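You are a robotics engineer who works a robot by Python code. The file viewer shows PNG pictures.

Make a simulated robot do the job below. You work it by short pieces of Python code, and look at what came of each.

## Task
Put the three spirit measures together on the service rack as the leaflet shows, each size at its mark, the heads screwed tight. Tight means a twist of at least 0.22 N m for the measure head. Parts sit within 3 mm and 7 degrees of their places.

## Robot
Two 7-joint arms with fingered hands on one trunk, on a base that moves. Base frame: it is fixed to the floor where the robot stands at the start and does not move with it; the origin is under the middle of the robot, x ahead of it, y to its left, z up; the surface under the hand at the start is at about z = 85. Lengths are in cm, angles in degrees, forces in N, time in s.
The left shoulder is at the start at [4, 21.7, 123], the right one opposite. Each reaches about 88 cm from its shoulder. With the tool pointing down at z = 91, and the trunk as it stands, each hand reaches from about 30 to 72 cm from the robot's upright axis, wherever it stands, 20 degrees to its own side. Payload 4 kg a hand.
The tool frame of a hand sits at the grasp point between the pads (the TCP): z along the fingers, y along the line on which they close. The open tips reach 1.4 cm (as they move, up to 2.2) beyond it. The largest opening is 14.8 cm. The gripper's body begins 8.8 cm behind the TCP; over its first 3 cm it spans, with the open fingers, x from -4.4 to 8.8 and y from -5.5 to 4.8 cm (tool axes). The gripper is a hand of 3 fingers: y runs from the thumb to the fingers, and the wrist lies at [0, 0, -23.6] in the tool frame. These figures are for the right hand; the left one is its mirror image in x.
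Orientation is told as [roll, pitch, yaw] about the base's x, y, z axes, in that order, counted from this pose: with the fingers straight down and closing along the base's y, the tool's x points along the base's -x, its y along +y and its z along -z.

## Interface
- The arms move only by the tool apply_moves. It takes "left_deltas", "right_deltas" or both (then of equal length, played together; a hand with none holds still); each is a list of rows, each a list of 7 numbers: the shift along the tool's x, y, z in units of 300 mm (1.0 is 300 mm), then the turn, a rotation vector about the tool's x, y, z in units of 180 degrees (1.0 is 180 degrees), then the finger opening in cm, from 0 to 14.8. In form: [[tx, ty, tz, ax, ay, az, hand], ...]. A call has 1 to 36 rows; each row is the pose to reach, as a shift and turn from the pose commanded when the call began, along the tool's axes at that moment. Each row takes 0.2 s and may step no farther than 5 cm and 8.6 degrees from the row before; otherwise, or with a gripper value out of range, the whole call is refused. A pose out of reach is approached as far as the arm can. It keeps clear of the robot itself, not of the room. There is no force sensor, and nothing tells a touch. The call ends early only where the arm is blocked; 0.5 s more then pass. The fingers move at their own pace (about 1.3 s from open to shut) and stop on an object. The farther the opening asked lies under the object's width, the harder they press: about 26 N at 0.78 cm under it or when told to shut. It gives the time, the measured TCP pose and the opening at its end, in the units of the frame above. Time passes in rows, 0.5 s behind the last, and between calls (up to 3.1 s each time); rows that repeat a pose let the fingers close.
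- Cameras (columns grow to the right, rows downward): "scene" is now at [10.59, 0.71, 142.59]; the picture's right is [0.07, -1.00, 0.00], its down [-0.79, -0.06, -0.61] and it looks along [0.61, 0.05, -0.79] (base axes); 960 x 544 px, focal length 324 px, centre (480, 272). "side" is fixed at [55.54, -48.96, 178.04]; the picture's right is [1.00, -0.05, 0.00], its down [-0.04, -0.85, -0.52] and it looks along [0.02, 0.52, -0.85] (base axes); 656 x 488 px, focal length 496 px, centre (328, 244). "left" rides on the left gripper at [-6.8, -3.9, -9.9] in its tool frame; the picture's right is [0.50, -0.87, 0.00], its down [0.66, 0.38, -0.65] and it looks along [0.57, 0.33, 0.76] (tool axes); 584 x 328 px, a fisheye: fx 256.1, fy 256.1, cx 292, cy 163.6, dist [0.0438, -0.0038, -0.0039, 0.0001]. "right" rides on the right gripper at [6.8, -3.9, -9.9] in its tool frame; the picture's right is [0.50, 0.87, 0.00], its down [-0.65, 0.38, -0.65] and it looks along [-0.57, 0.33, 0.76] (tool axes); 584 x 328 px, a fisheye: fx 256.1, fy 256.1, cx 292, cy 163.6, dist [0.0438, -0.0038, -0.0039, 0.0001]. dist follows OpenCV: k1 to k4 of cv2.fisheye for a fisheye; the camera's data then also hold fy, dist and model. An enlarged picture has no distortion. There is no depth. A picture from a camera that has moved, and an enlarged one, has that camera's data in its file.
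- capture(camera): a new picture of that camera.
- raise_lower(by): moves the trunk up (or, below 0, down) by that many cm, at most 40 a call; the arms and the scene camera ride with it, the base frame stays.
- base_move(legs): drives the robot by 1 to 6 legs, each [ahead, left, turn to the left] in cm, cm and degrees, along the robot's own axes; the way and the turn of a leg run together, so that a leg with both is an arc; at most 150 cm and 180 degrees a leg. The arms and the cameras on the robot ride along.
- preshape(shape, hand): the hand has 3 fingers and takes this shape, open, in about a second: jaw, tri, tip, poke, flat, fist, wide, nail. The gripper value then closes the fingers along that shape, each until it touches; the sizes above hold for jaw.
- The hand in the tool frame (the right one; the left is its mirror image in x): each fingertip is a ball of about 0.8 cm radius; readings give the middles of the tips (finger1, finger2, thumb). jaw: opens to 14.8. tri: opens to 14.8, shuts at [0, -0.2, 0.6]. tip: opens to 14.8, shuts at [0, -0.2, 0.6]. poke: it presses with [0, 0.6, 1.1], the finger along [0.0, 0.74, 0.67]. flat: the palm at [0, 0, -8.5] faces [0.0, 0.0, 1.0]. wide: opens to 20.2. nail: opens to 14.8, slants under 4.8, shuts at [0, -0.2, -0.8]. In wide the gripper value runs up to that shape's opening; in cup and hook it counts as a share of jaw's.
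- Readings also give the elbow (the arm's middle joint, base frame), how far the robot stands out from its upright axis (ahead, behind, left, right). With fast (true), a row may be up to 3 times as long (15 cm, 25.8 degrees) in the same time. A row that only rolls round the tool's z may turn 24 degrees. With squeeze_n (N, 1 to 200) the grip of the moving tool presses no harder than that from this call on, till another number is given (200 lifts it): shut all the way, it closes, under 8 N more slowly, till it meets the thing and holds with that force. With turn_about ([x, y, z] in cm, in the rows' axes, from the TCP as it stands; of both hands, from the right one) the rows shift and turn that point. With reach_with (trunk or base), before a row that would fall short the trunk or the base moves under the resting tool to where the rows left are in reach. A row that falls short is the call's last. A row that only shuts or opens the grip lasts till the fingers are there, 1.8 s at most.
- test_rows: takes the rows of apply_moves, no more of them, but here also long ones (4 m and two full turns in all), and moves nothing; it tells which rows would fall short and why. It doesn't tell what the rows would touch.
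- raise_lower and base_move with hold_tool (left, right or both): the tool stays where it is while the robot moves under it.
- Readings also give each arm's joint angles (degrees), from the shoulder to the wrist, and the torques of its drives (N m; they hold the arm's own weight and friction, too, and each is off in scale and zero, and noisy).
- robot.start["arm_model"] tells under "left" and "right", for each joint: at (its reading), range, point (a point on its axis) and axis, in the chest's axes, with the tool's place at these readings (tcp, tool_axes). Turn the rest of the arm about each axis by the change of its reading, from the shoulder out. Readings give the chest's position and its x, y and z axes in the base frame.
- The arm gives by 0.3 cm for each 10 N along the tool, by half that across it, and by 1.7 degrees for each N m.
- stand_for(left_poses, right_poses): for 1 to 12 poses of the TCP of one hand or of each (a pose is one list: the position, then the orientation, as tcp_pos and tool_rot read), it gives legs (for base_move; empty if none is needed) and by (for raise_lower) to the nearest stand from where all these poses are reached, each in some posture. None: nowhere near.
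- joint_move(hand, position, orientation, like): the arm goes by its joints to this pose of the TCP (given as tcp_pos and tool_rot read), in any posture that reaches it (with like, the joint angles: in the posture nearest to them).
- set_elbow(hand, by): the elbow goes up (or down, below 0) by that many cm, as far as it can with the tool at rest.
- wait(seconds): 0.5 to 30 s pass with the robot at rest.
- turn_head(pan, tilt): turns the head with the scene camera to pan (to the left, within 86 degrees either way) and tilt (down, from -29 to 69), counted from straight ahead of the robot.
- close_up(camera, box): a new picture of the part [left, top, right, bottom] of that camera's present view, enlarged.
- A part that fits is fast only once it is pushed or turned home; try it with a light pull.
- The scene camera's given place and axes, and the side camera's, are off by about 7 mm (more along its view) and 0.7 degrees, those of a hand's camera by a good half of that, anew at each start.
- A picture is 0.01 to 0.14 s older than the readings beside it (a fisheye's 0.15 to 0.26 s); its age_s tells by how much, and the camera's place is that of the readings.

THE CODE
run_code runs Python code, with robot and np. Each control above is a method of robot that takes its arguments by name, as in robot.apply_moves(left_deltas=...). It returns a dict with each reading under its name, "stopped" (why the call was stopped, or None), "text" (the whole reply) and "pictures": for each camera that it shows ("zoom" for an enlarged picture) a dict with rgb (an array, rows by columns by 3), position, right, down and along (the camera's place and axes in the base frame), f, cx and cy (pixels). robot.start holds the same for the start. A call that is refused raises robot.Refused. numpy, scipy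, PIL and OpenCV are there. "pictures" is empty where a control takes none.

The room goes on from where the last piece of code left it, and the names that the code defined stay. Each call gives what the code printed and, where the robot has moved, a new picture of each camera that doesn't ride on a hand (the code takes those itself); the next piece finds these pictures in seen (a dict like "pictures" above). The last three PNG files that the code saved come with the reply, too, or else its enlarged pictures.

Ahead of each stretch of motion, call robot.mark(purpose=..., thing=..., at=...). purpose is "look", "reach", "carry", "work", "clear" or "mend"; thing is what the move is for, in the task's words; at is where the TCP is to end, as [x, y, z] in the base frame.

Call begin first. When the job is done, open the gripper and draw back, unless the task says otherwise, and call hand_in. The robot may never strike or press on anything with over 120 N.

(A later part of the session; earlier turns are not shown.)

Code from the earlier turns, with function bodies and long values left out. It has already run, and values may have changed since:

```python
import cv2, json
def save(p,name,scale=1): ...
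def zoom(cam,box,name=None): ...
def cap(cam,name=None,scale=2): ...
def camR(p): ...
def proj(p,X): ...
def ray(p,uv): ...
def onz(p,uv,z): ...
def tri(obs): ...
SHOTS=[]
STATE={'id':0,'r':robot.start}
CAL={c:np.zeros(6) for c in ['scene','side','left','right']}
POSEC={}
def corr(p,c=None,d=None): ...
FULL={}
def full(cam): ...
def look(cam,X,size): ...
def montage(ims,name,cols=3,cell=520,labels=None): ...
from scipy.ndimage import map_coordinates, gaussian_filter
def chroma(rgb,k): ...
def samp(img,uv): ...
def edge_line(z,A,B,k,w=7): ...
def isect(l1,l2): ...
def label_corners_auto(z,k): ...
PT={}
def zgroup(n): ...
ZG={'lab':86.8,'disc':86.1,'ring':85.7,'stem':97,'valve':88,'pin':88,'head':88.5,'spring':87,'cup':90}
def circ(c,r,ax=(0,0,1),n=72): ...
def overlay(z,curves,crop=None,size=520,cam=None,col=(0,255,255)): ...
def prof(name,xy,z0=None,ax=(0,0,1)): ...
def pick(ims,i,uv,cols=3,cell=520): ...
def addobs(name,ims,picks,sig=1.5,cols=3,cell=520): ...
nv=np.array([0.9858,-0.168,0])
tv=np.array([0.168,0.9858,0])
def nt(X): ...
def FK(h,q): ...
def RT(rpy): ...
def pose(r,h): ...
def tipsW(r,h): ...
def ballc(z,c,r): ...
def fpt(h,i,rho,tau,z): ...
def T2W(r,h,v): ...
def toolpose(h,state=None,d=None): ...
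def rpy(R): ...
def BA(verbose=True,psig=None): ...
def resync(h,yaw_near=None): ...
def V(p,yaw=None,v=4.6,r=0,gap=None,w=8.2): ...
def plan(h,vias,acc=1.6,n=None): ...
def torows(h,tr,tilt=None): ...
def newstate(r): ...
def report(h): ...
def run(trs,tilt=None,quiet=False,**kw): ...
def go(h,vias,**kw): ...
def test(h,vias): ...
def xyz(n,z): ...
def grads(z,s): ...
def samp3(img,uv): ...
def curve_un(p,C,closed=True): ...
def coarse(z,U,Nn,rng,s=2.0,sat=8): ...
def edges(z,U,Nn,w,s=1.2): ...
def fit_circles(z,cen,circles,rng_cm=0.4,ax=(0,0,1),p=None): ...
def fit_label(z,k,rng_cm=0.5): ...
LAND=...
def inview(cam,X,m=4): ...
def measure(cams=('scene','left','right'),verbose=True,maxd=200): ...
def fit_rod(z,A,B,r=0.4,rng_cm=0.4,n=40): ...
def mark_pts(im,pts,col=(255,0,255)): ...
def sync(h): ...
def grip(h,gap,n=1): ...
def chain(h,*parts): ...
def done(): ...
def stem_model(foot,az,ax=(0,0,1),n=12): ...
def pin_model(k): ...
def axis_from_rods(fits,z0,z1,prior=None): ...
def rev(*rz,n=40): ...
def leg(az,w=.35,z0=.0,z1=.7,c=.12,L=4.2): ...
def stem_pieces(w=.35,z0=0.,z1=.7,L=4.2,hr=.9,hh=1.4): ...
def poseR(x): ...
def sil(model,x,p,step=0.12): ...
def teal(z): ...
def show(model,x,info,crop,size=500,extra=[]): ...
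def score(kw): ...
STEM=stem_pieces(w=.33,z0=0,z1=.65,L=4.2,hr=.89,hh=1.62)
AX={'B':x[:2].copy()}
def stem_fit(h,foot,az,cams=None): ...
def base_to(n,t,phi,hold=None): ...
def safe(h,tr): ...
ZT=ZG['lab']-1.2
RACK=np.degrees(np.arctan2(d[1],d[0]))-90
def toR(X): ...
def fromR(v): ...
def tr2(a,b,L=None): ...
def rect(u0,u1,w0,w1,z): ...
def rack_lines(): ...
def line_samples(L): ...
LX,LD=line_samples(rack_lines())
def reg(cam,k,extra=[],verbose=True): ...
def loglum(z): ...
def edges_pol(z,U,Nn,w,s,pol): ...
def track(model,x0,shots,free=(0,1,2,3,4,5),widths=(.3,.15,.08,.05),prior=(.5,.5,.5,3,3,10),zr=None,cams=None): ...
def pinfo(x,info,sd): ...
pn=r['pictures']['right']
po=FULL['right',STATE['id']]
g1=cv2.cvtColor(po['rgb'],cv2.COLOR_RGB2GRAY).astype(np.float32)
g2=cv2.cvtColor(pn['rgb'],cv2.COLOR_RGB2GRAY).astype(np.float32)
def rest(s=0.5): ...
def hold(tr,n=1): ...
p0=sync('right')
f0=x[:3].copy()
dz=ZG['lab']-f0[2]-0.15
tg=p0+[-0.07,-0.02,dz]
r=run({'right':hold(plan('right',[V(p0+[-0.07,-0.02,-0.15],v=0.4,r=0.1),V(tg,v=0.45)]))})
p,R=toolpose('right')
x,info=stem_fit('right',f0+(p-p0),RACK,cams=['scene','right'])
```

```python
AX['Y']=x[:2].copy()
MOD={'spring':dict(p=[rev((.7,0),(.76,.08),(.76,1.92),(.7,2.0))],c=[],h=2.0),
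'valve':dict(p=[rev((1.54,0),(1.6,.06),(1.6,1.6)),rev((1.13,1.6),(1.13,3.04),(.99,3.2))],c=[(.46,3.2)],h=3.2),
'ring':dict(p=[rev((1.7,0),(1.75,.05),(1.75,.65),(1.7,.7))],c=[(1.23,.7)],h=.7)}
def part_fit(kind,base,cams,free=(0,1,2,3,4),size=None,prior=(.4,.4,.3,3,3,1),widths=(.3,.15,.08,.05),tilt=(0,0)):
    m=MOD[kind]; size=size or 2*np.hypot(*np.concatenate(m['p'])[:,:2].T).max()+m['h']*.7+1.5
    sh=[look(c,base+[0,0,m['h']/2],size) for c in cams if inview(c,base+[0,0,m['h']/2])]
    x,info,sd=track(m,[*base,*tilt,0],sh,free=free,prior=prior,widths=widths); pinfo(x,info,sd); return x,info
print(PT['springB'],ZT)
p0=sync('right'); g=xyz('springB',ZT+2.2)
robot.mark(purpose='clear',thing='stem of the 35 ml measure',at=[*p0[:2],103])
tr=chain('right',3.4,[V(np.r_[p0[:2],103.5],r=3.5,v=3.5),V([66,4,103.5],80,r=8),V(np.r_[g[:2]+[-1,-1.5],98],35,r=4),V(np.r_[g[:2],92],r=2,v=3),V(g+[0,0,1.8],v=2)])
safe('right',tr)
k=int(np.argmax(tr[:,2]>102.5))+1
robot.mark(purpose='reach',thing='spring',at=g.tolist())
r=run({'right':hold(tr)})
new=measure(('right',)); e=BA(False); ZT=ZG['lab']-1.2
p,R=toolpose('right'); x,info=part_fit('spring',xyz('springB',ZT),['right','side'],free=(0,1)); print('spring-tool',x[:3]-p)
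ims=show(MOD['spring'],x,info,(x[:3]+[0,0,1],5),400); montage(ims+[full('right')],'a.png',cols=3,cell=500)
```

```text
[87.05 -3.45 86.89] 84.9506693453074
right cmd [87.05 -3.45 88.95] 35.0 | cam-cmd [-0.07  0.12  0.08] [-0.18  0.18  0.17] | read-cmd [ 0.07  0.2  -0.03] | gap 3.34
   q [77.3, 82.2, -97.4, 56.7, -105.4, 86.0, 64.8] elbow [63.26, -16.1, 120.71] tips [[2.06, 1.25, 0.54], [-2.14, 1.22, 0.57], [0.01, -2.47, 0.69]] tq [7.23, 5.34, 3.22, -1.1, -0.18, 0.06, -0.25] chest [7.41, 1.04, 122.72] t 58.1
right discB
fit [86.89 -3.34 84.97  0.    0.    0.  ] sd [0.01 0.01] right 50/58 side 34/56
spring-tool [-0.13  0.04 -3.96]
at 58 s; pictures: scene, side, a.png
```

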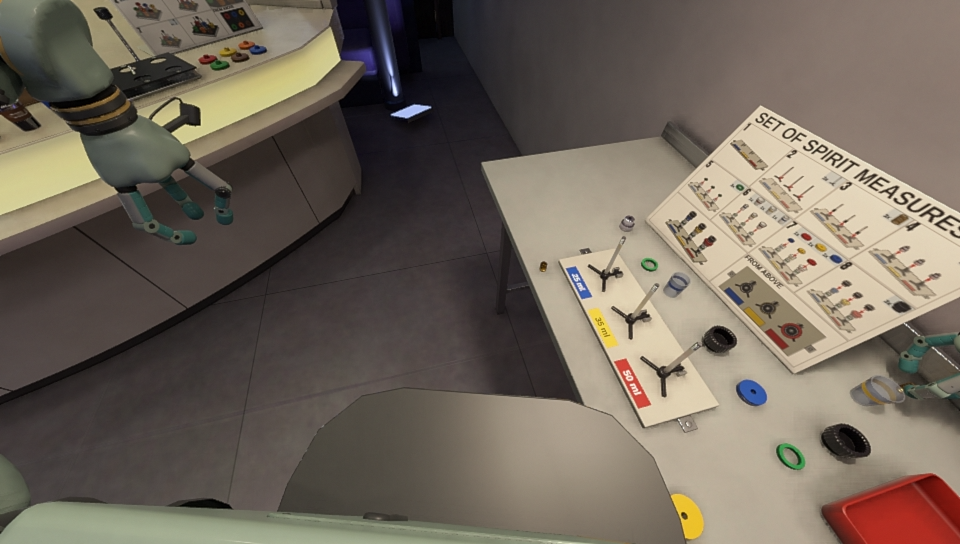

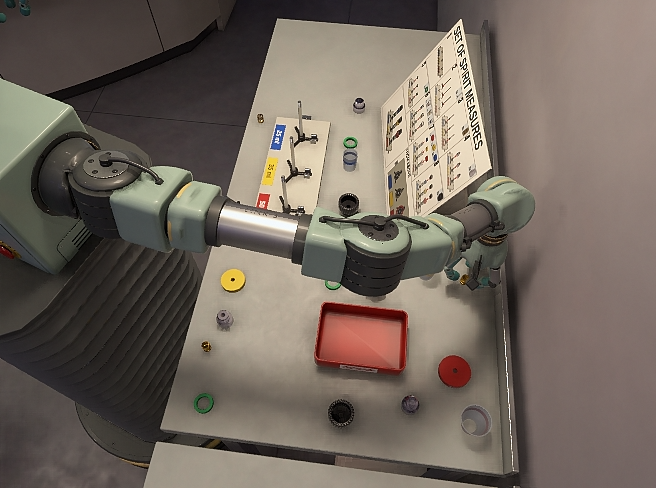

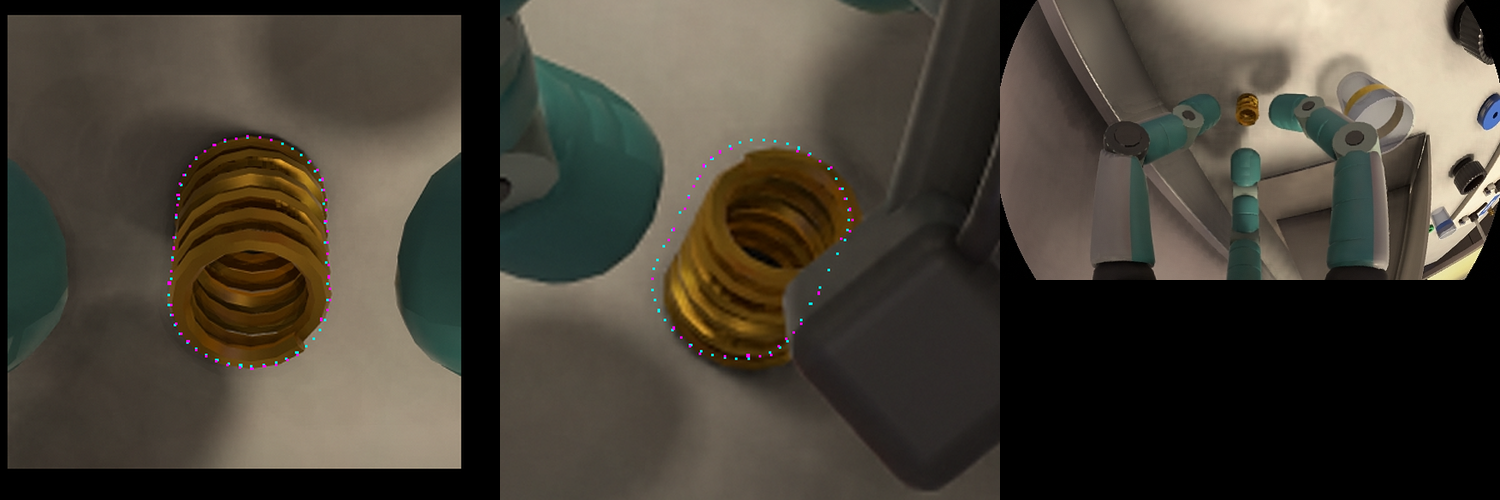

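```python
def inhand(h,kind,base,cams=None,free=(0,1,3,4)):
    p,R=toolpose(h); x,info=part_fit(kind,base,cams or [h],free=free,prior=(.3,.3,.2,2,2,1),widths=(.2,.1,.06))
    return R.T@(x[:3]-p),x,info
def top(k): return np.r_[AX[k],ZG['lab']+12.35]
p0=sync('right'); g=np.r_[x[:2],ZT+2.2]
robot.mark(purpose='reach',thing='spring',at=g.tolist())
r=run({'right':chain('right',[V(g,v=1.5)],0.0)},squeeze_n=10)
p0=sync('right'); o,x,info=inhand('right','spring',np.r_[p0[:2],ZT]); print('in hand',o)
ims=show(MOD['spring'],x,info,(x[:3]+[0,0,1],5),400)
if 0.9<r['right_finger_gap']<1.7:
    yaw=120; tgt=top('Y')+[0,0,0.5]-RT([0,0,yaw])@o
    tr=safe('right',plan('right',[V(p0+[-.3,-.3,11],r=5,v=3.5),V([66,4,104],80,r=8),V(tgt+[0,0,2.5],yaw,r=3),V(tgt,v=1.5)]))
    robot.mark(purpose='carry',thing='spring',at=tgt.tolist())
    r=run({'right':hold(tr)})
    reg('right','Y'); p,R=toolpose('right'); x,info=part_fit('spring',p+R@o,['scene','right'],prior=(.2,.2,.15,2,2,1),widths=(.2,.1,.06)); print('off',top('Y')-x[:3],'by hand',top('Y')-p-R@o)
    ims+=show(MOD['spring'],x,info,(x[:3]+[0,0,0],6),400,prof('stem',AX['Y'],ZG['lab']))
montage(ims,'a.png',cols=3,cell=450)
```

```text
right cmd [86.89 -3.34 87.17] 35.0 | cam-cmd [-0.03 -0.07 -0.06] [-0.2  -0.02  0.09] | read-cmd [ 0.03  0.05 -0.09] | gap 1.02
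   q [74.1, 81.4, -97.5, 56.0, -102.3, 82.2, 65.8] elbow [63.46, -16.1, 120.04] tips [[1.36, 0.69, 0.59], [-1.16, 0.7, 0.51], [0.04, -0.97, 0.66]] tq [6.74, 5.77, 3.68, -1.71, -0.12, -0.02, -0.34] chest [7.41, 1.05, 122.72] t 60.5
fit [86.73 -3.1  84.97  1.02 -0.24  0.  ] sd [0.06 0.04 1.82 2.  ] right 26/62
in hand [-0.07  0.34  2.14]
right cmd [ 52.33  26.56 101.16] 120.0 | cam-cmd [ 0.02 -0.1   0.17] [ 0.02 -0.2  -0.17] | read-cmd [-0.05 -0.11  0.03] | gap 1.05
   q [90.9, 55.7, -87.3, 115.5, -125.4, 113.1, 54.6] elbow [64.45, 0.67, 123.27] tips [[1.23, 0.78, 0.66], [-1.18, 0.81, 0.53], [0.04, -0.88, 0.48]] tq [13.67, 1.18, 4.67, -0.56, -0.15, -0.05, -0.31] chest [7.24, 1.06, 122.93] t 65.5
reg right [ 0.02 -0.01  0.01] [ 0.04 -0.04  0.13] ['54/56', '29/56', '47/56', '36/72', '53/72', '70/72']
fit [51.91 26.33 99.06  1.87 -0.03  0.  ] sd [0.03 0.03 0.02 1.3  1.6 ] scene 19/67 right 19/62
off [ 0.1   0.13 -0.54] by hand [ 0.05  0.1  -0.54]
at 66 s; pictures: scene, side, a.png
```

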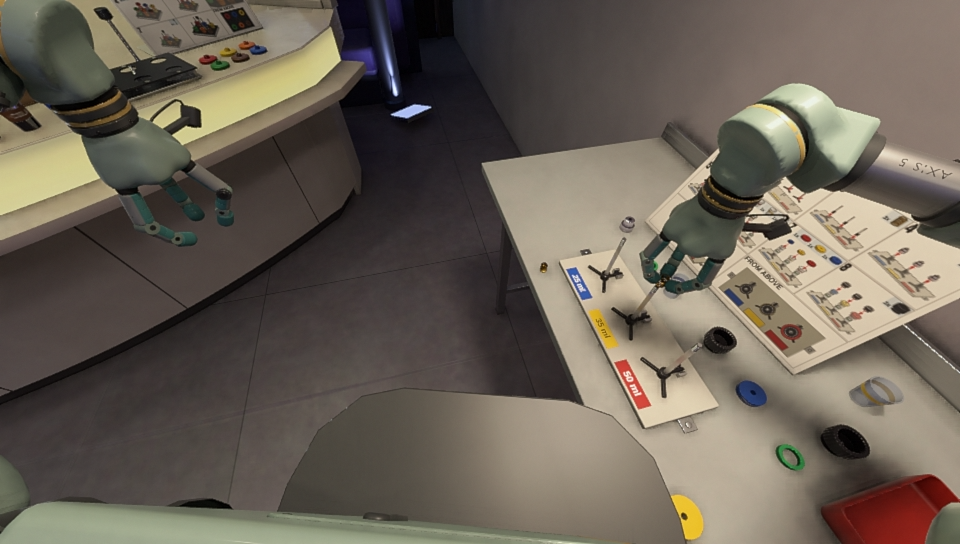

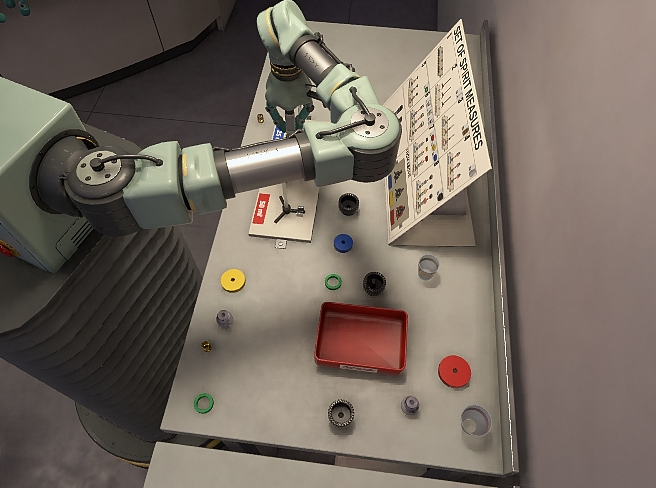

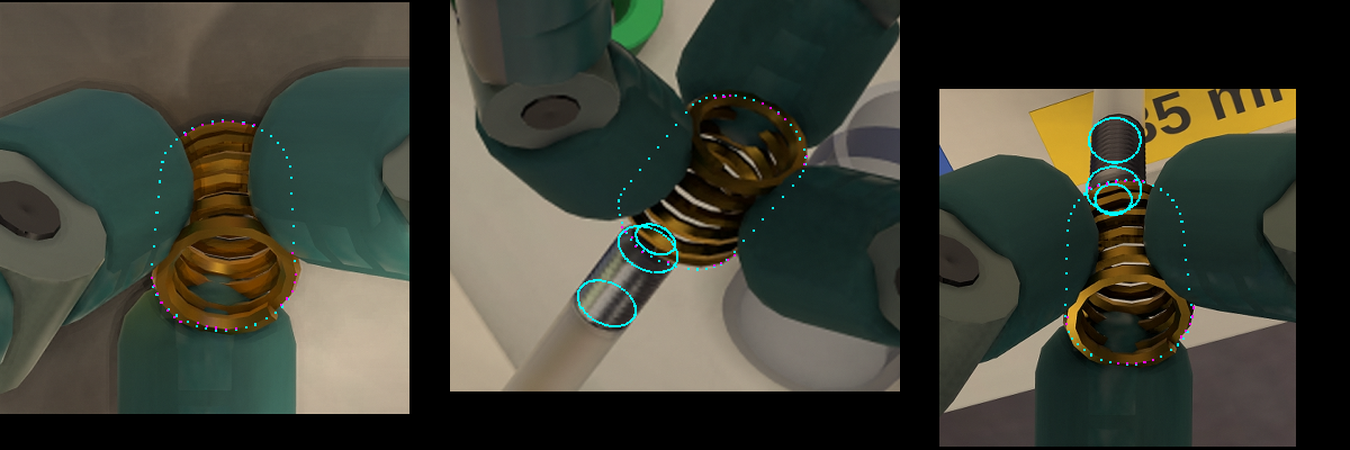

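```python
p0=sync('right'); d=np.array([0.06,0.09,0])
tg=np.r_[p0[:2]+d[:2],90.5]
robot.mark(purpose='carry',thing='spring',at=tg.tolist())
r=run({'right':hold(plan('right',[V(p0+d-[0,0,.3],v=0.5,r=0.1),V(p0+d-[0,0,2.8],v=0.7),V(tg,v=2.2)]))})
p,R=toolpose('right')
X=np.r_[AX['Y'],ZG['lab']+3]
ims=[overlay(look(c,X,9),prof('stem',AX['Y'],ZG['lab']),crop=(X,8),size=450) for c in ['scene','right']]
montage(ims+[full('right')],'a.png',cols=3,cell=450)
```

```text
right cmd [52.35 26.55 90.5 ] 120.0 | cam-cmd [ 0.16 -0.02 -0.13] [-0.02 -0.11 -0.2 ] | read-cmd [ 0.22  0.18 -0.03] | gap 1.04
   q [76.9, 54.6, -89.2, 112.6, -132.1, 100.6, 59.4] elbow [63.6, 0.83, 117.75] tips [[1.24, 0.77, 0.52], [-1.18, 0.81, 0.53], [0.06, -0.96, 0.6]] tq [13.37, 2.75, 4.93, 0.42, -0.24, -0.01, -0.25] chest [7.22, 1.06, 122.93] t 68.1
at 68 s; pictures: scene, side, a.png
```

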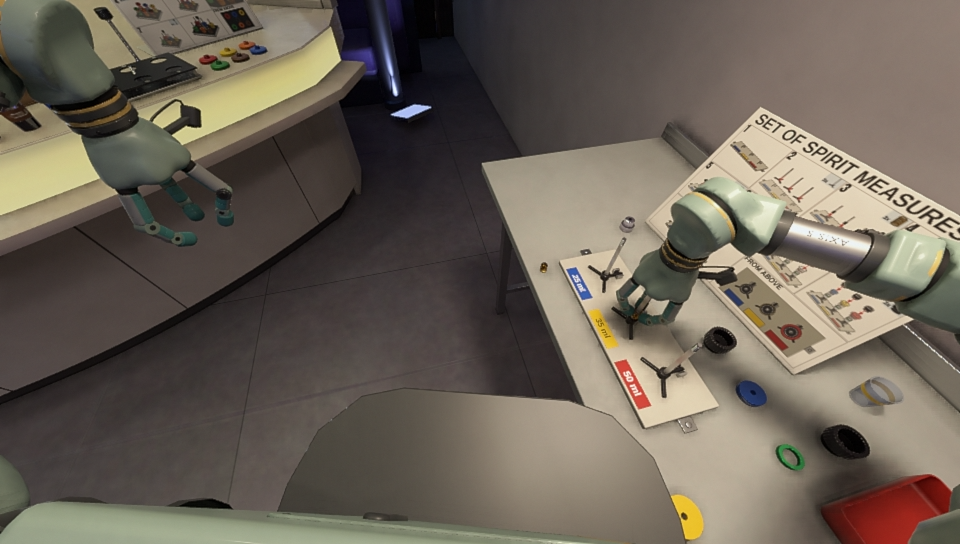

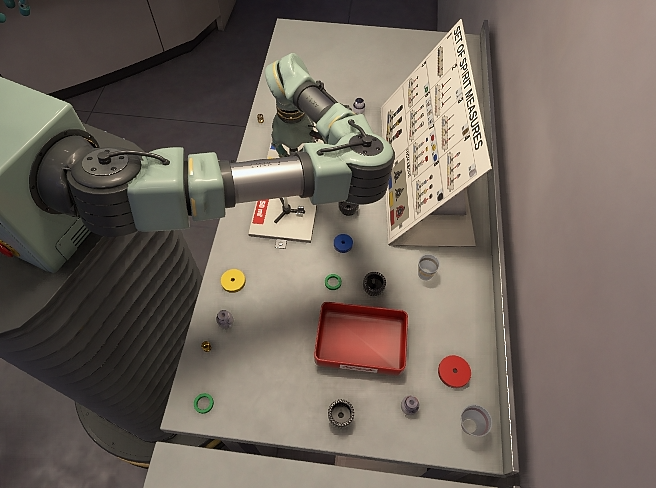

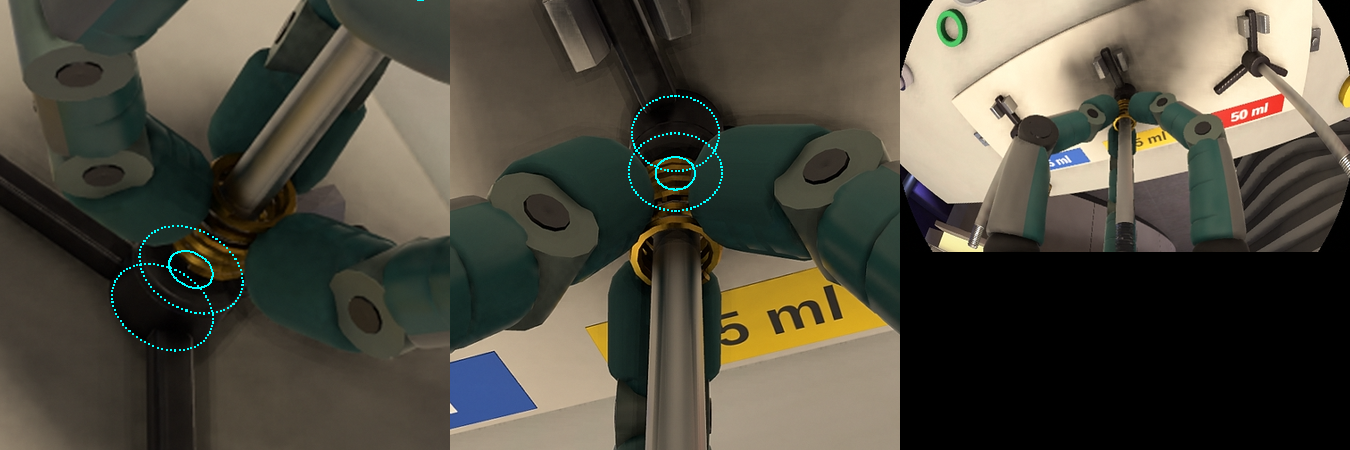

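```python
def base_clear(n,t,phi):
    bx,by,bh=STATE['r']['robot x, y, heading']; T=n*nv[:2]+t*tv[:2]; hd=phi+np.degrees(np.arctan2(nv[1],nv[0]))
    a=np.radians(bh); Ra=np.array([[np.cos(a),-np.sin(a)],[np.sin(a),np.cos(a)]]); d=Ra.T@(T-[bx,by]); th=np.radians(hd-bh)+1e-9
    Vm=lambda th:np.array([[np.sin(th),-(1-np.cos(th))],[1-np.cos(th),np.sin(th)]])/th
    v=np.linalg.solve(Vm(th),d); out=[]
    hull=np.array([(20.8,7),(19.3,12.3),(15.5,15.3),(11.5,16.2)]); hull=np.r_[hull,hull*[1,-1]]; box=np.array([(20.8,16.2),(20.8,-16.2)])
    for s in np.linspace(1e-6,1,21):
        c=np.array([bx,by])+Ra@Vm(th*s)@v*s; b=a+th*s; Rb=np.array([[np.cos(b),-np.sin(b)],[np.sin(b),np.cos(b)]])
        out.append([31.5-((P@Rb.T+c)@nv[:2]).max() for P in (hull,box)])
    return np.array(out).min(0)
print(base_clear(3,16,3))
def release(h,thing,gap,up=103.5,then=[],n=0):
    p0=sync(h); end=then[-1]['p'] if then else np.r_[p0[:2],up]
    robot.mark(purpose='clear',thing=thing,at=end.tolist())
    return run({h:safe(h,chain(h,gap,[V(np.r_[p0[:2],up],r=3 if then else 0,v=4)]+then))},quiet=True)
r=release('right','spring',3.4)
ims=[overlay(look('scene',X,9),prof('stem',AX['Y'],ZG['lab'])+prof('spring',AX['Y'],ZG['lab']+1.62),crop=(X,8),size=450)]; montage(ims,'a.png',cols=1,cell=450)
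if base_clear(3,16,3)[1]>0.3:
    robot.mark(purpose='reach',thing='spring',at=xyz('springF',ZT+2.2).tolist())
    r=base_to(3,16,3)
```

```text
[4.69 1.5 ]
leg [  5.4  14.8 -68.6] aim [ 5.65 15.27] -6.671429963956232
stopped None base [5.38, 15.63, -7.8] chest [5.89, 15.39, 123.04] t 74.2
left cmd [ 54.24  53.12 108.81] 13.1 | cam-cmd [0. 0. 0.] [-0.02  0.04  0.  ] | read-cmd [-0.08 -0.15  0.03] | gap 3.98
   q [108.6, 71.6, -95.9, 102.2, -125.4, 124.5, -81.5] elbow [30.86, 67.92, 127.35] tips [[-2.39, 1.36, 0.56], [2.35, 1.47, 0.65], [-0.01, -2.81, 0.61]] tq [11.31, -5.26, 5.72, 0.43, 0.07, -0.33, 0.04] chest [5.89, 15.39, 123.04] t 74.2
right cmd [ 45.33 -18.19 103.72] 50.2 | cam-cmd [0. 0. 0.] [ 0.01 -0.21  0.  ] | read-cmd [ 0.29  0.18 -0.07] | gap 3.36
   q [93.6, 55.3, -86.2, 114.6, -124.6, 116.6, 52.4] elbow [25.43, -37.64, 124.48] tips [[2.24, 1.26, 0.54], [-2.27, 1.33, 0.6], [0.0, -2.46, 0.58]] tq [13.82, -0.41, 4.62, -0.88, -0.14, 0.0, -0.39] chest [5.89, 15.39, 123.04] t 74.2
at 74 s; pictures: scene, side, a.png
```

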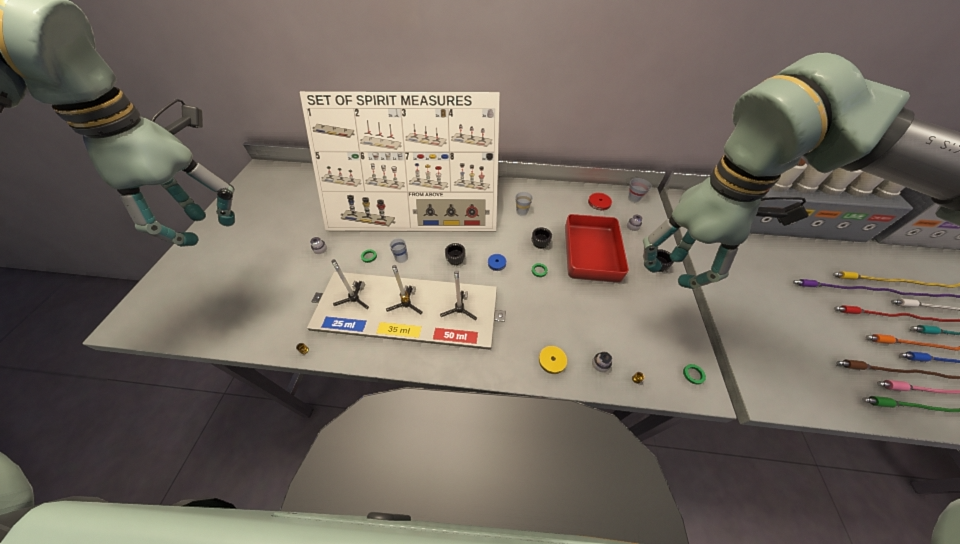

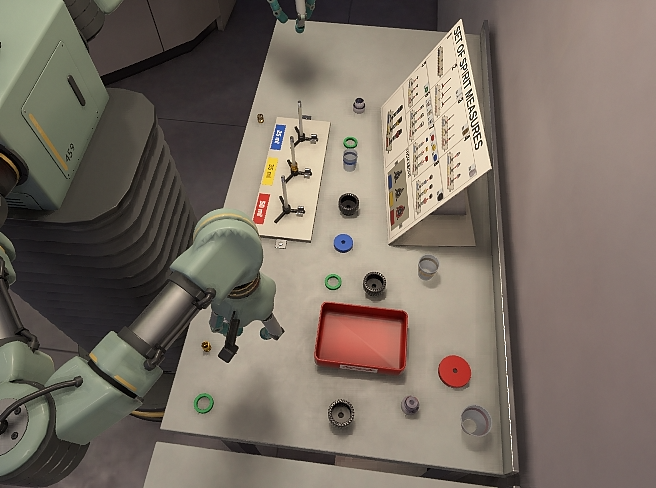

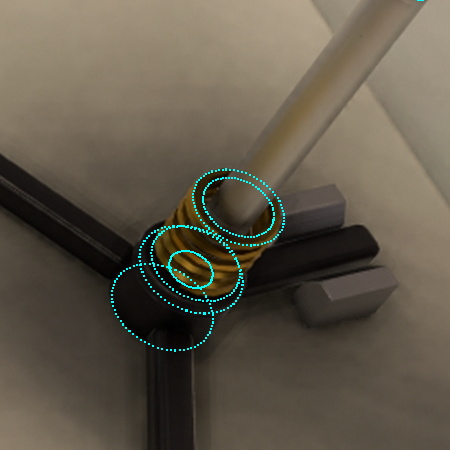

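```python
def axes(cams=('scene','side'),ks='BYR',zr=None):
    for k in ks:
        f=np.r_[AX[k],ZG['lab']]; sh=[look(c,f+[0,0,1],10) for c in cams]+[look(c,f+[0,0,9.5],8) for c in cams]
        x,info,sd=track(STEM,[*f,0,0,RACK],sh,widths=(.2,.1,.05),zr=zr); pinfo(x,info,sd); TOP[k]=x[:3]+poseR(x)[:,2]*12.35; AX[k]=x[:2].copy(); print(k,'foot-pin',x[:3]-xyz('pin'+k,ZG['lab']),'top',TOP[k])
TOP={}
reg('scene','Y'); axes()
def top(k): return TOP[k].copy()
LOC={}
for n in ['springF','springL','valveF','valveL','valveB','ringR','ringM','ringL']:
    kind=n[:-1]; x,info=part_fit(kind,xyz(n,ZT),['scene','side'],free=(0,1,2)); LOC[n]=x[:2].copy(); print(n,x[:3]-xyz(n,ZT))
done()
```

```text
reg scene [ 0.01 -0.01  0.01] [-0.01 -0.01 -0.01] ['44/56', '47/56', '23/56', '72/72', '72/72', '72/72']
fit [53.99 37.25 86.19 -0.07  0.08 -9.77] sd [0.01 0.01 0.01 0.05 0.05 0.09] scene 211/272 side 172/243 scene 167/189 side 146/148
B foot-pin [ 0.04 -0.03  0.03] top [54.   37.27 98.54]
fit [52.07 26.47 86.19 -0.07  0.07 -8.95] sd [0.01 0.01 0.01 0.05 0.05 0.09] scene 198/260 side 174/239 scene 144/170 side 144/154
Y foot-pin [0.04 0.   0.02] top [52.08 26.48 98.54]
fit [50.12 15.7  86.19  0.09 -0.03 -9.45] sd [0.01 0.01 0.01 0.05 0.05 0.09] scene 197/226 side 176/234 scene 122/129 side 128/141
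R foot-pin [0.02 0.06 0.02] top [50.11 15.68 98.54]
fit [ 34.26 -15.32  84.9    0.     0.     0.  ] sd [0.01 0.01 0.02] scene 53/56 side 47/52
springF [-0.01  0.03 -0.06]
fit [43.6  45.17 84.97  0.    0.    0.  ] sd [0.01 0.02 0.02] scene 49/59 side 54/68
springL [-0.01 -0.02  0.  ]
fit [37.43 -9.76 85.11  0.    0.    0.  ] sd [0.01 0.01 0.03] scene 92/128 side 10/116
valveF [-0.07  0.09  0.14]
fit [69.28 48.16 84.95  0.    0.    0.  ] sd [0.01 0.01 0.01] scene 130/140 side 106/133
valveL [-0.    0.   -0.02]
fit [ 72.09 -28.33  84.98   0.     0.     0.  ] sd [0.01 0.01 0.01] scene 123/142 side 86/101
valveB [-0.01  0.01  0.01]
fit [ 34.43 -25.92  84.96   0.     0.     0.  ] sd [0.01 0.01 0.01] scene 103/172 side 135/171
ringR [-0.01  0.01 -0.  ]
fit [59.56 -2.33 85.05  0.    0.    0.  ] sd [0.01 0.01 0.01] scene 98/156 side 98/151
ringM [ 0.   -0.01  0.09]
fit [66.14 36.3  85.04  0.    0.    0.  ] sd [0.01 0.01 0.01] scene 95/163 side 103/153
ringL [0.01 0.01 0.07]
at 74 s; pictures: z.png
```

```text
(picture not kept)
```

```python
LOC['valveF']=PT['valveF'][:2].copy()
HELD={}
def gpos(n,yaw,hz,oy=0.15): return np.r_[LOC[n],ZT+hz]-RT([0,0,yaw])@np.array([0,oy,0])
def fetch(h,n,kind,thing,yaw,hz,gap,sq,pre=[],lead=None,appr=6.0,close=0.0):
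    sync(h); g=gpos(n,yaw,hz); hh=MOD[kind]['h']
    parts=([lead] if lead is not None else [])+[pre+[V(np.r_[g[:2],ZT+hh+1.4+appr],yaw,r=appr*.7,gap=gap),V(g,v=2.5)],close]
    tr=safe(h,chain(h,*parts))
    robot.mark(purpose='reach',thing=thing,at=g.tolist())
    r=run({h:tr},squeeze_n=sq); LAND.pop(n,None)
    p0=sync(h); o,x,info=inhand(h,kind,np.r_[p0[:2],ZT]+RT([0,0,yaw])@np.array([0,.2,0])); print('in hand',o)
    HELD[h]=dict(kind=kind,o=o,thing=thing,n=n); return show(MOD[kind],x,info,(x[:3]+[0,0,hh/2],8 if kind!='spring' else 5),400)
def check(h,k,cams=None,stem=True):
    H=HELD[h]; reg(h,k); p,R=toolpose(h); m=MOD[H['kind']]
    x,info=part_fit(H['kind'],p+R@H['o'],cams or ['scene','side',h],prior=(.2,.2,.15,2,2,1),widths=(.2,.1,.06))
    print('off',top(k)-x[:3],'by hand',top(k)-p-R@H['o']); H['x']=x
    return show(m,x,info,(x[:3]+[0,0,m['h']/2-.5],8 if H['kind']!='spring' else 6),400,prof('stem',top(k),ZG['lab']))
def carry(h,k,yaw,via=[],lift=None,hover=0.5,cams=None):
    H=HELD[h]; p0=sync(h); tgt=top(k)+[0,0,hover]-RT([0,0,yaw])@H['o']
    zc=tgt[2]+2.2
    tr=safe(h,plan(h,[V(np.r_[p0[:2],lift or p0[2]+9],r=6,v=3.5)]+via+[V(np.r_[tgt[:2],zc],yaw,r=2.5),V(tgt,v=1.5)]))
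    robot.mark(purpose='carry',thing=H['thing'],at=tgt.tolist())
    r=run({h:hold(tr)})
    return check(h,k,cams)
ims=fetch('right','springF','spring','spring',95,2.2,3.4,10)
gp=STATE['r']['right_finger_gap']
if 0.9<gp<1.7: ims+=carry('right','R',125,via=[V([44,4,103.5],115,r=6)])
montage(ims,'a.png',cols=4,cell=400)
```

```text
right cmd [ 34.41 -15.31  87.17] 95.0 | cam-cmd [ 0.25  0.1  -0.12] [ 0.1   0.03 -0.25] | read-cmd [ 0.18  0.22 -0.18] | gap 1.04
   q [73.1, 60.5, -97.7, 134.3, -141.1, 95.9, 34.7] elbow [21.56, -39.37, 116.66] tips [[1.25, 0.72, 0.59], [-0.95, 0.45, 0.55], [0.05, -1.19, 0.44]] tq [9.45, 2.95, 3.65, 1.43, -0.14, -0.07, -0.35] chest [5.87, 15.36, 123.03] t 78.2
fit [ 34.5  -15.35  84.97   0.11  -0.32   0.  ] sd [0.04 0.04 2.01 1.69] right 20/62
in hand [0.14 0.16 2.08]
right cmd [ 50.17  15.88 101.11] 125.0 | cam-cmd [ 0.16 -0.06  0.21] [-0.2  -0.08 -0.08] | read-cmd [0.15 0.13 0.19] | gap 1.03
   q [94.7, 4.3, -92.0, 93.8, -119.5, 106.2, 12.9] elbow [42.74, -11.3, 125.81] tips [[1.34, 0.78, 0.55], [-0.97, 0.66, 0.62], [0.05, -1.19, 0.44]] tq [17.05, 1.27, 4.77, -0.3, -0.16, -0.09, -0.42] chest [5.92, 15.61, 122.86] t 82.3
reg right [-0.03 -0.03 -0.02] [-0.08  0.01  0.1 ] ['50/56', '51/56', '28/56', '42/72', '51/72']
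fit [50.37 15.7  99.12  0.15  1.6   0.  ] sd [0.03 0.02 0.02 1.31 1.4 ] scene 23/62 side 16/60 right 17/58
off [-0.26 -0.02 -0.59] by hand [-0.13 -0.06 -0.64]
at 82 s; pictures: scene, side, a.png
```

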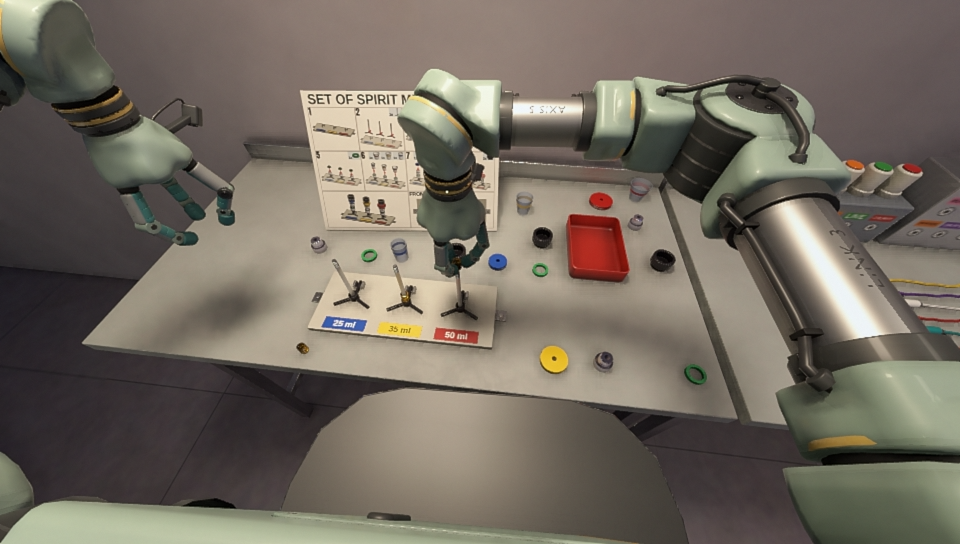

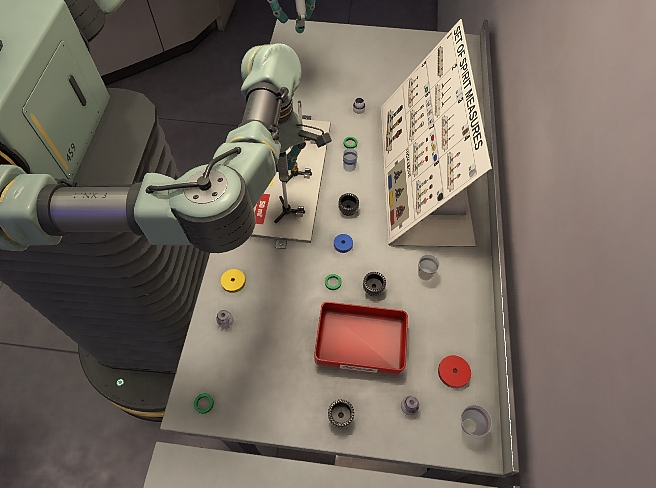

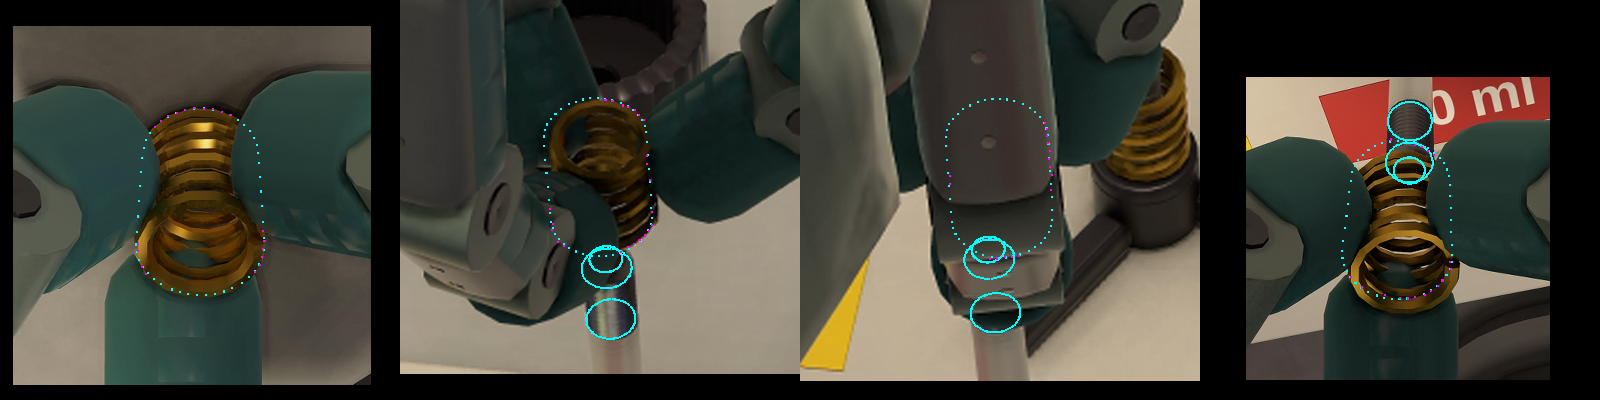

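```python
def check2(h,k,cams=('scene',),prior=(.2,.2,.1,1.5,1.5,1)):
    H=HELD[h]; p,R=toolpose(h); m=MOD[H['kind']]
    x1,i1=part_fit(H['kind'],p+R@H['o'],[h],free=(0,1,3,4),prior=prior,widths=(.25,.12,.06))
    x,info=part_fit(H['kind'],x1[:3],list(cams)+[h],prior=prior,widths=(.12,.06),tilt=x1[3:5])
    print('off',top(k)-x[:3],'hand only',top(k)-x1[:3],'predicted',top(k)-p-R@H['o']); H['x']=x; H['x1']=x1
    return show(m,x,info,(x[:3]+[0,0,m['h']/2-.5],8 if H['kind']!='spring' else 6),400,prof('stem',top(k),ZG['lab']))
def check(h,k,cams=None):
    reg(h,k); return check2(h,k,cams or ('scene',))
def insert(h,k,d,zend,slow=2.8,vs=0.7,vf=2.2,**kw):
    H=HELD[h]; p0=sync(h); d=np.array([d[0],d[1],0]); tg=np.r_[p0[:2]+d[:2],zend]
    robot.mark(purpose='carry',thing=H['thing'],at=tg.tolist())
    vv=[V(p0+d-[0,0,.3],v=0.5,r=0.1)]+([V(p0+d-[0,0,slow],v=vs),V(tg,v=vf)] if p0[2]-slow>zend+.3 else [V(tg,v=vs)])
    return run({h:plan(h,vv)},**kw)
def view(k,z,cams,size=8,parts=[],px=400):
    X=np.r_[AX[k],ZG['lab']+z]; cur=[c for kind,z0 in parts for c in prof(kind,AX[k],ZG['lab']+z0)]
    return [overlay(look(c,X,size+1),cur,crop=(X,size),size=px) for c in cams]
ims=check2('right','R')
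d=(top('R')-HELD['right']['x'][:3]); print(d)
if np.hypot(*d[:2])<0.3:
    r=insert('right','R',d*0.75,90.5); ims+=view('R',3.5,['scene','right'])
montage(ims,'a.png',cols=4,cell=400)
```

```text
fit [50.03 15.76 99.18 -0.08 -0.01  0.  ] sd [0.03 0.04 1.56 1.77] right 13/62
fit [50.04 15.73 99.22 -0.47  0.28  0.  ] sd [0.03 0.02 0.03 0.96 1.52] scene 22/60 right 14/62
off [ 0.07 -0.06 -0.69] hand only [ 0.08 -0.08 -0.64] predicted [-0.13 -0.06 -0.64]
[ 0.07 -0.06 -0.69]
right cmd [50.34 15.89 90.5 ] 125.0 | cam-cmd [-0.12 -0.04 -0.07] [-0.2  -0.09 -0.04] | read-cmd [-0.07 -0.01 -0.03] | gap 1.04
   q [84.0, 3.5, -98.2, 91.6, -126.3, 97.7, 16.4] elbow [42.46, -10.82, 118.77] tips [[1.34, 0.78, 0.55], [-0.97, 0.66, 0.62], [0.05, -1.19, 0.44]] tq [17.12, 0.53, 5.09, -0.21, -0.3, -0.19, -0.32] chest [5.91, 15.61, 122.86] t 84.5
at 84 s; pictures: scene, side, a.png
```

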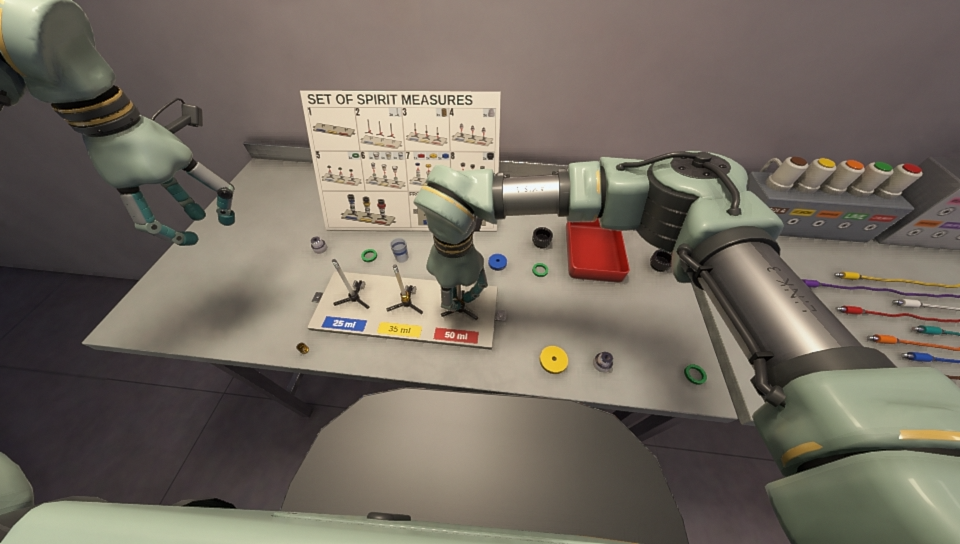

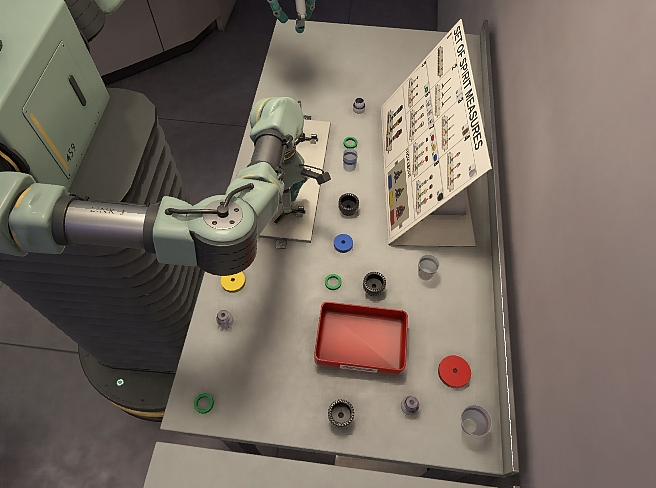

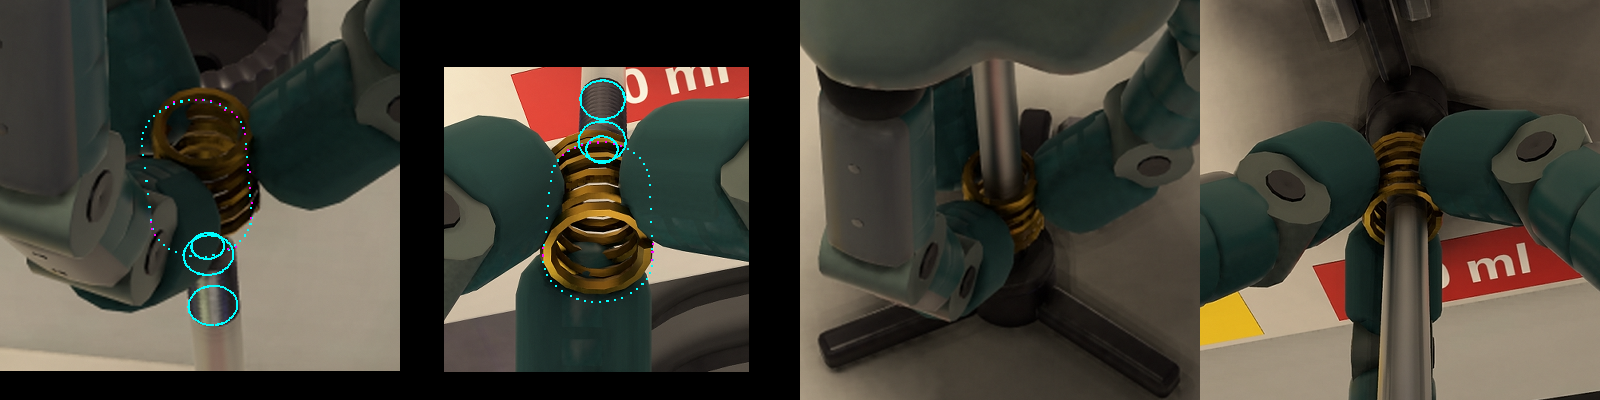

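```python
def featimg(z,name):
    key='f_'+name
    if key not in z:
        f=gaussian_filter(z['rgb'].astype(np.float32),(.7,.7,0)); r,g,b=f[...,0],f[...,1],f[...,2]; s=r+g+b+20
        if name=='dark': v=40*np.log(f.mean(2)+12)
        elif name=='gold':
            v=np.clip(((r-b)/s-0.12)/0.15,0,1); k=max(3,int(z['rgb'].shape[0]/45))|1; v=-60*cv2.morphologyEx(v.astype(np.float32),cv2.MORPH_CLOSE,cv2.getStructuringElement(cv2.MORPH_ELLIPSE,(k,k)))
        elif name=='green': v=-60*np.clip((g-np.maximum(r,b))/s/0.12,0,1)
        elif name=='R': v=-60*np.clip(((r-g)/s-0.05)/0.2,0,1)
        elif name=='Y': v=-60*np.clip(((np.minimum(r,g)-b)/s-0.08)/0.16,0,1)
        elif name=='B': v=-60*np.clip((b-np.maximum(r,g))/s/0.12,0,1)
        z[key]=v.astype(np.float32)
    return z[key]
FEAT=['dark']
def loglum(z): return featimg(z,FEAT[0])
_track=track
def track(model,x0,shots,**kw):
    FEAT[0]=model.get('feat','dark')
    for z in shots: z.pop('gc',None)
    return _track(model,x0,shots,**kw)
MOD['spring'].update(feat='gold',pol=lambda Q:np.ones(len(Q)))
MOD['ring'].update(feat='green',pol=lambda Q:(np.hypot(Q[:,0],Q[:,1])>1.5).astype(float),teal=False)
def trim():
    for z in SHOTS:
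        for k in [k for k in z if k.startswith('f_') or k in('gc','ll','teal')]: z.pop(k)
        if z['state']<STATE['id']-3 and z['state']>0 and 'rgb' in z: z['rgb']=z['rgb'][:1,:1].copy()
r=release('right','spring',4.6,then=[V([41,-3,101],95)])
ims=view('R',2.5,['scene'],parts=[('spring',1.62)])
ims+=fetch('left','springL','spring','spring',35,2.2,3.4,10)
gp=STATE['r']['left_finger_gap']
if 0.9<gp<1.7: ims+=carry('left','B',5,lift=102)
montage(ims,'a.png',cols=4,cell=400); trim()
```

```text
left cmd [43.69 45.05 87.17] 35.0 | cam-cmd [-0.1  -0.17 -0.22] [-0.16 -0.14  0.21] | read-cmd [-0.17 -0.18 -0.07] | gap 1.13
   q [73.2, 73.0, -95.6, 129.2, -135.1, 91.2, -15.4] elbow [29.65, 68.29, 118.12] tips [[-1.05, 0.62, 0.44], [1.31, 0.88, 0.6], [-0.01, -1.08, 0.43]] tq [9.04, 3.12, 4.28, 3.1, -0.08, -0.21, 0.0] chest [5.87, 15.4, 122.36] t 92.4
fit [43.43 45.   84.97  0.13  0.54  0.  ] sd [0.04 0.07 2.14 1.95] left 19/60
in hand [0.06 0.19 1.98]
left cmd [ 54.08  37.08 101.02] 5.0 | cam-cmd [0.09 0.15 0.2 ] [0.   0.06 0.21] | read-cmd [0.18 0.16 0.34] | gap 1.12
   q [96.6, 55.1, -93.6, 112.3, -121.4, 109.8, -55.4] elbow [39.29, 61.03, 124.6] tips [[-1.0, 0.64, 0.44], [1.31, 0.88, 0.6], [-0.01, -1.08, 0.43]] tq [14.67, -1.31, 5.28, 1.22, -0.13, -0.35, 0.03] chest [5.97, 15.48, 122.36] t 95.0
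reg left [-0.08  0.17  0.07] [ 0.09  0.28 -0.34] ['28/56', '36/56', '34/56', '52/72', '70/72', '66/72']
fit [53.96 37.32 99.69  0.    0.04  0.  ] sd [0.04 0.05 1.74 1.78] left 12/62
fit [53.97 37.31 99.72  0.09  0.33  0.  ] sd [0.05 0.06 0.07 1.72 1.67] scene 2/68 left 12/62
off [ 0.03 -0.04 -1.17] hand only [ 0.05 -0.05 -1.15] predicted [-0.02 -0.03 -1.15]
at 95 s; pictures: scene, side, a.png
```

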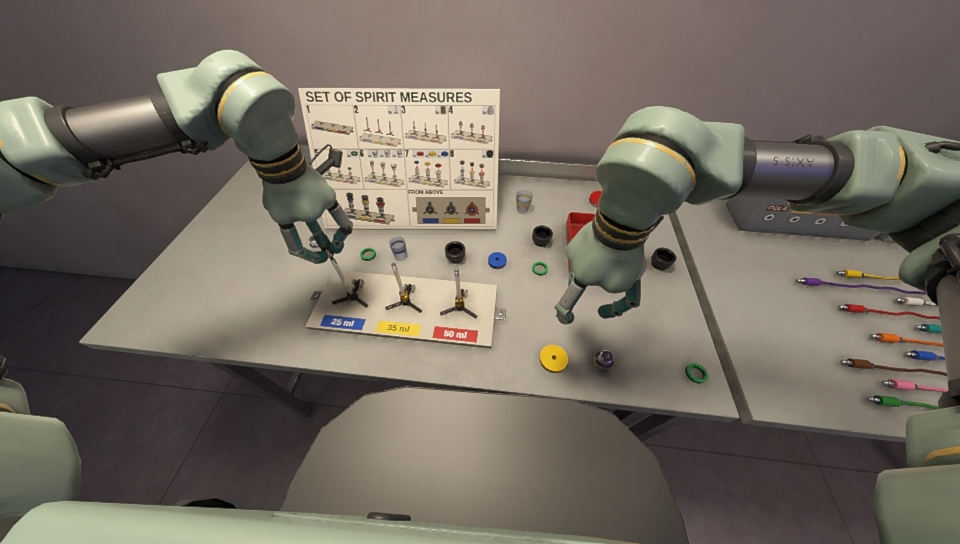

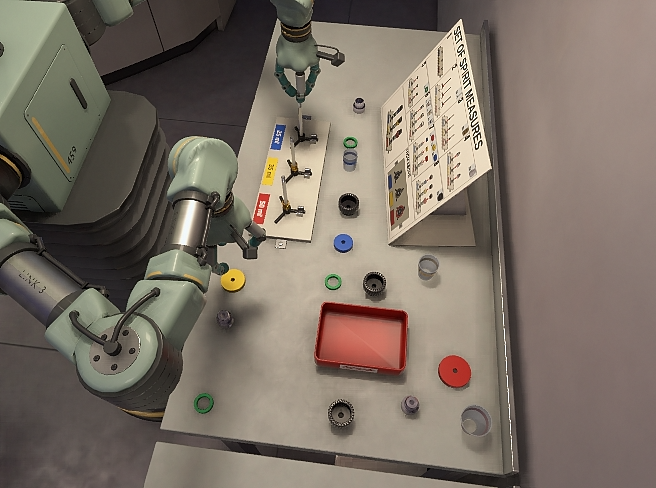

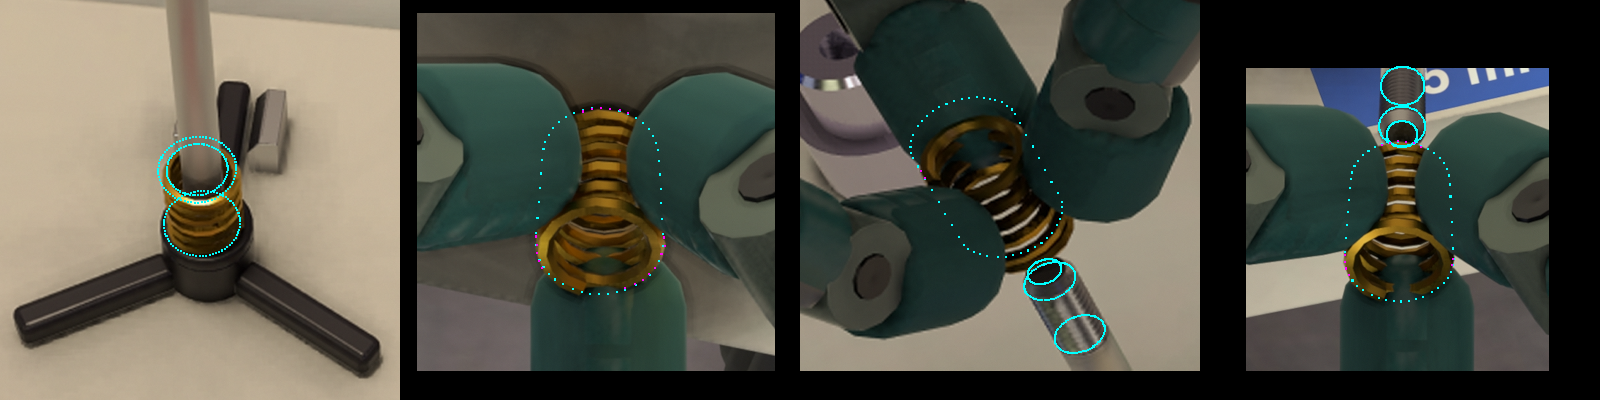

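```python
d_reg=POSEC['left',STATE['id']].copy()
new=measure(('left',)); e=BA(False); print('BA',np.degrees(POSEC['left',STATE['id']][:3]),POSEC['left',STATE['id']][3:],'reg',d_reg[3:],ZG['lab'],CAL['left'])
for k in sorted(POSEC):
    if k[0]=='left': print(k,np.degrees(POSEC[k][:3]),POSEC[k][3:])
print('tool',toolpose('left')[0],'read',STATE['r']['left_tcp_pos'],'cam given',toolpose('left',d=np.zeros(6))[0])
x,info=part_fit('spring',np.array([54.0,37.3,99.35]),['scene','left'],prior=(.3,.3,.4,1,1,1),widths=(.25,.12,.06)); print(top('B')-x[:3])
ims=show(MOD['spring'],x,info,(x[:3]+[0,0,.5],6),400,prof('stem',top('B'),ZG['lab']))
X=fromR([-1,8,0]); ims.append(overlay(look('left',X,22),[LX],crop=(X,22),size=400))
montage(ims,'a.png',cols=3,cell=500)
```

```text
left labB:4 labY:4 labR:4 discY
BA [-0.19  0.06  0.03] [ 0.11  0.23 -0.38] reg [ 0.09  0.28 -0.34] 86.13051186260897 [ 0.   -0.01 -0.    0.11 -0.22 -0.98]
('left', 0) [0.05 0.02 0.03] [ 0.17  0.08 -0.05]
('left', 1) [ 0.02 -0.05 -0.14] [-0.02 -0.07 -0.06]
('left', 3) [-0.11  0.04 -0.06] [0.01 0.02 0.07]
('left', 4) [-0.05 -0.11  0.17] [0.12 0.05 0.01]
('left', 28) [-0.19  0.06  0.03] [ 0.11  0.23 -0.38]
tool [ 54.16  37.1  101.68] read [54.26, 37.24, 101.36] cam given [ 54.17  37.23 101.22]
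fit [53.83 37.21 99.48 -0.19 -0.15  0.  ] sd [0.03 0.03 0.03 1.05 1.2 ] scene 17/68 left 3/62
[ 0.17  0.06 -0.93]
at 95 s; pictures: a.png
```

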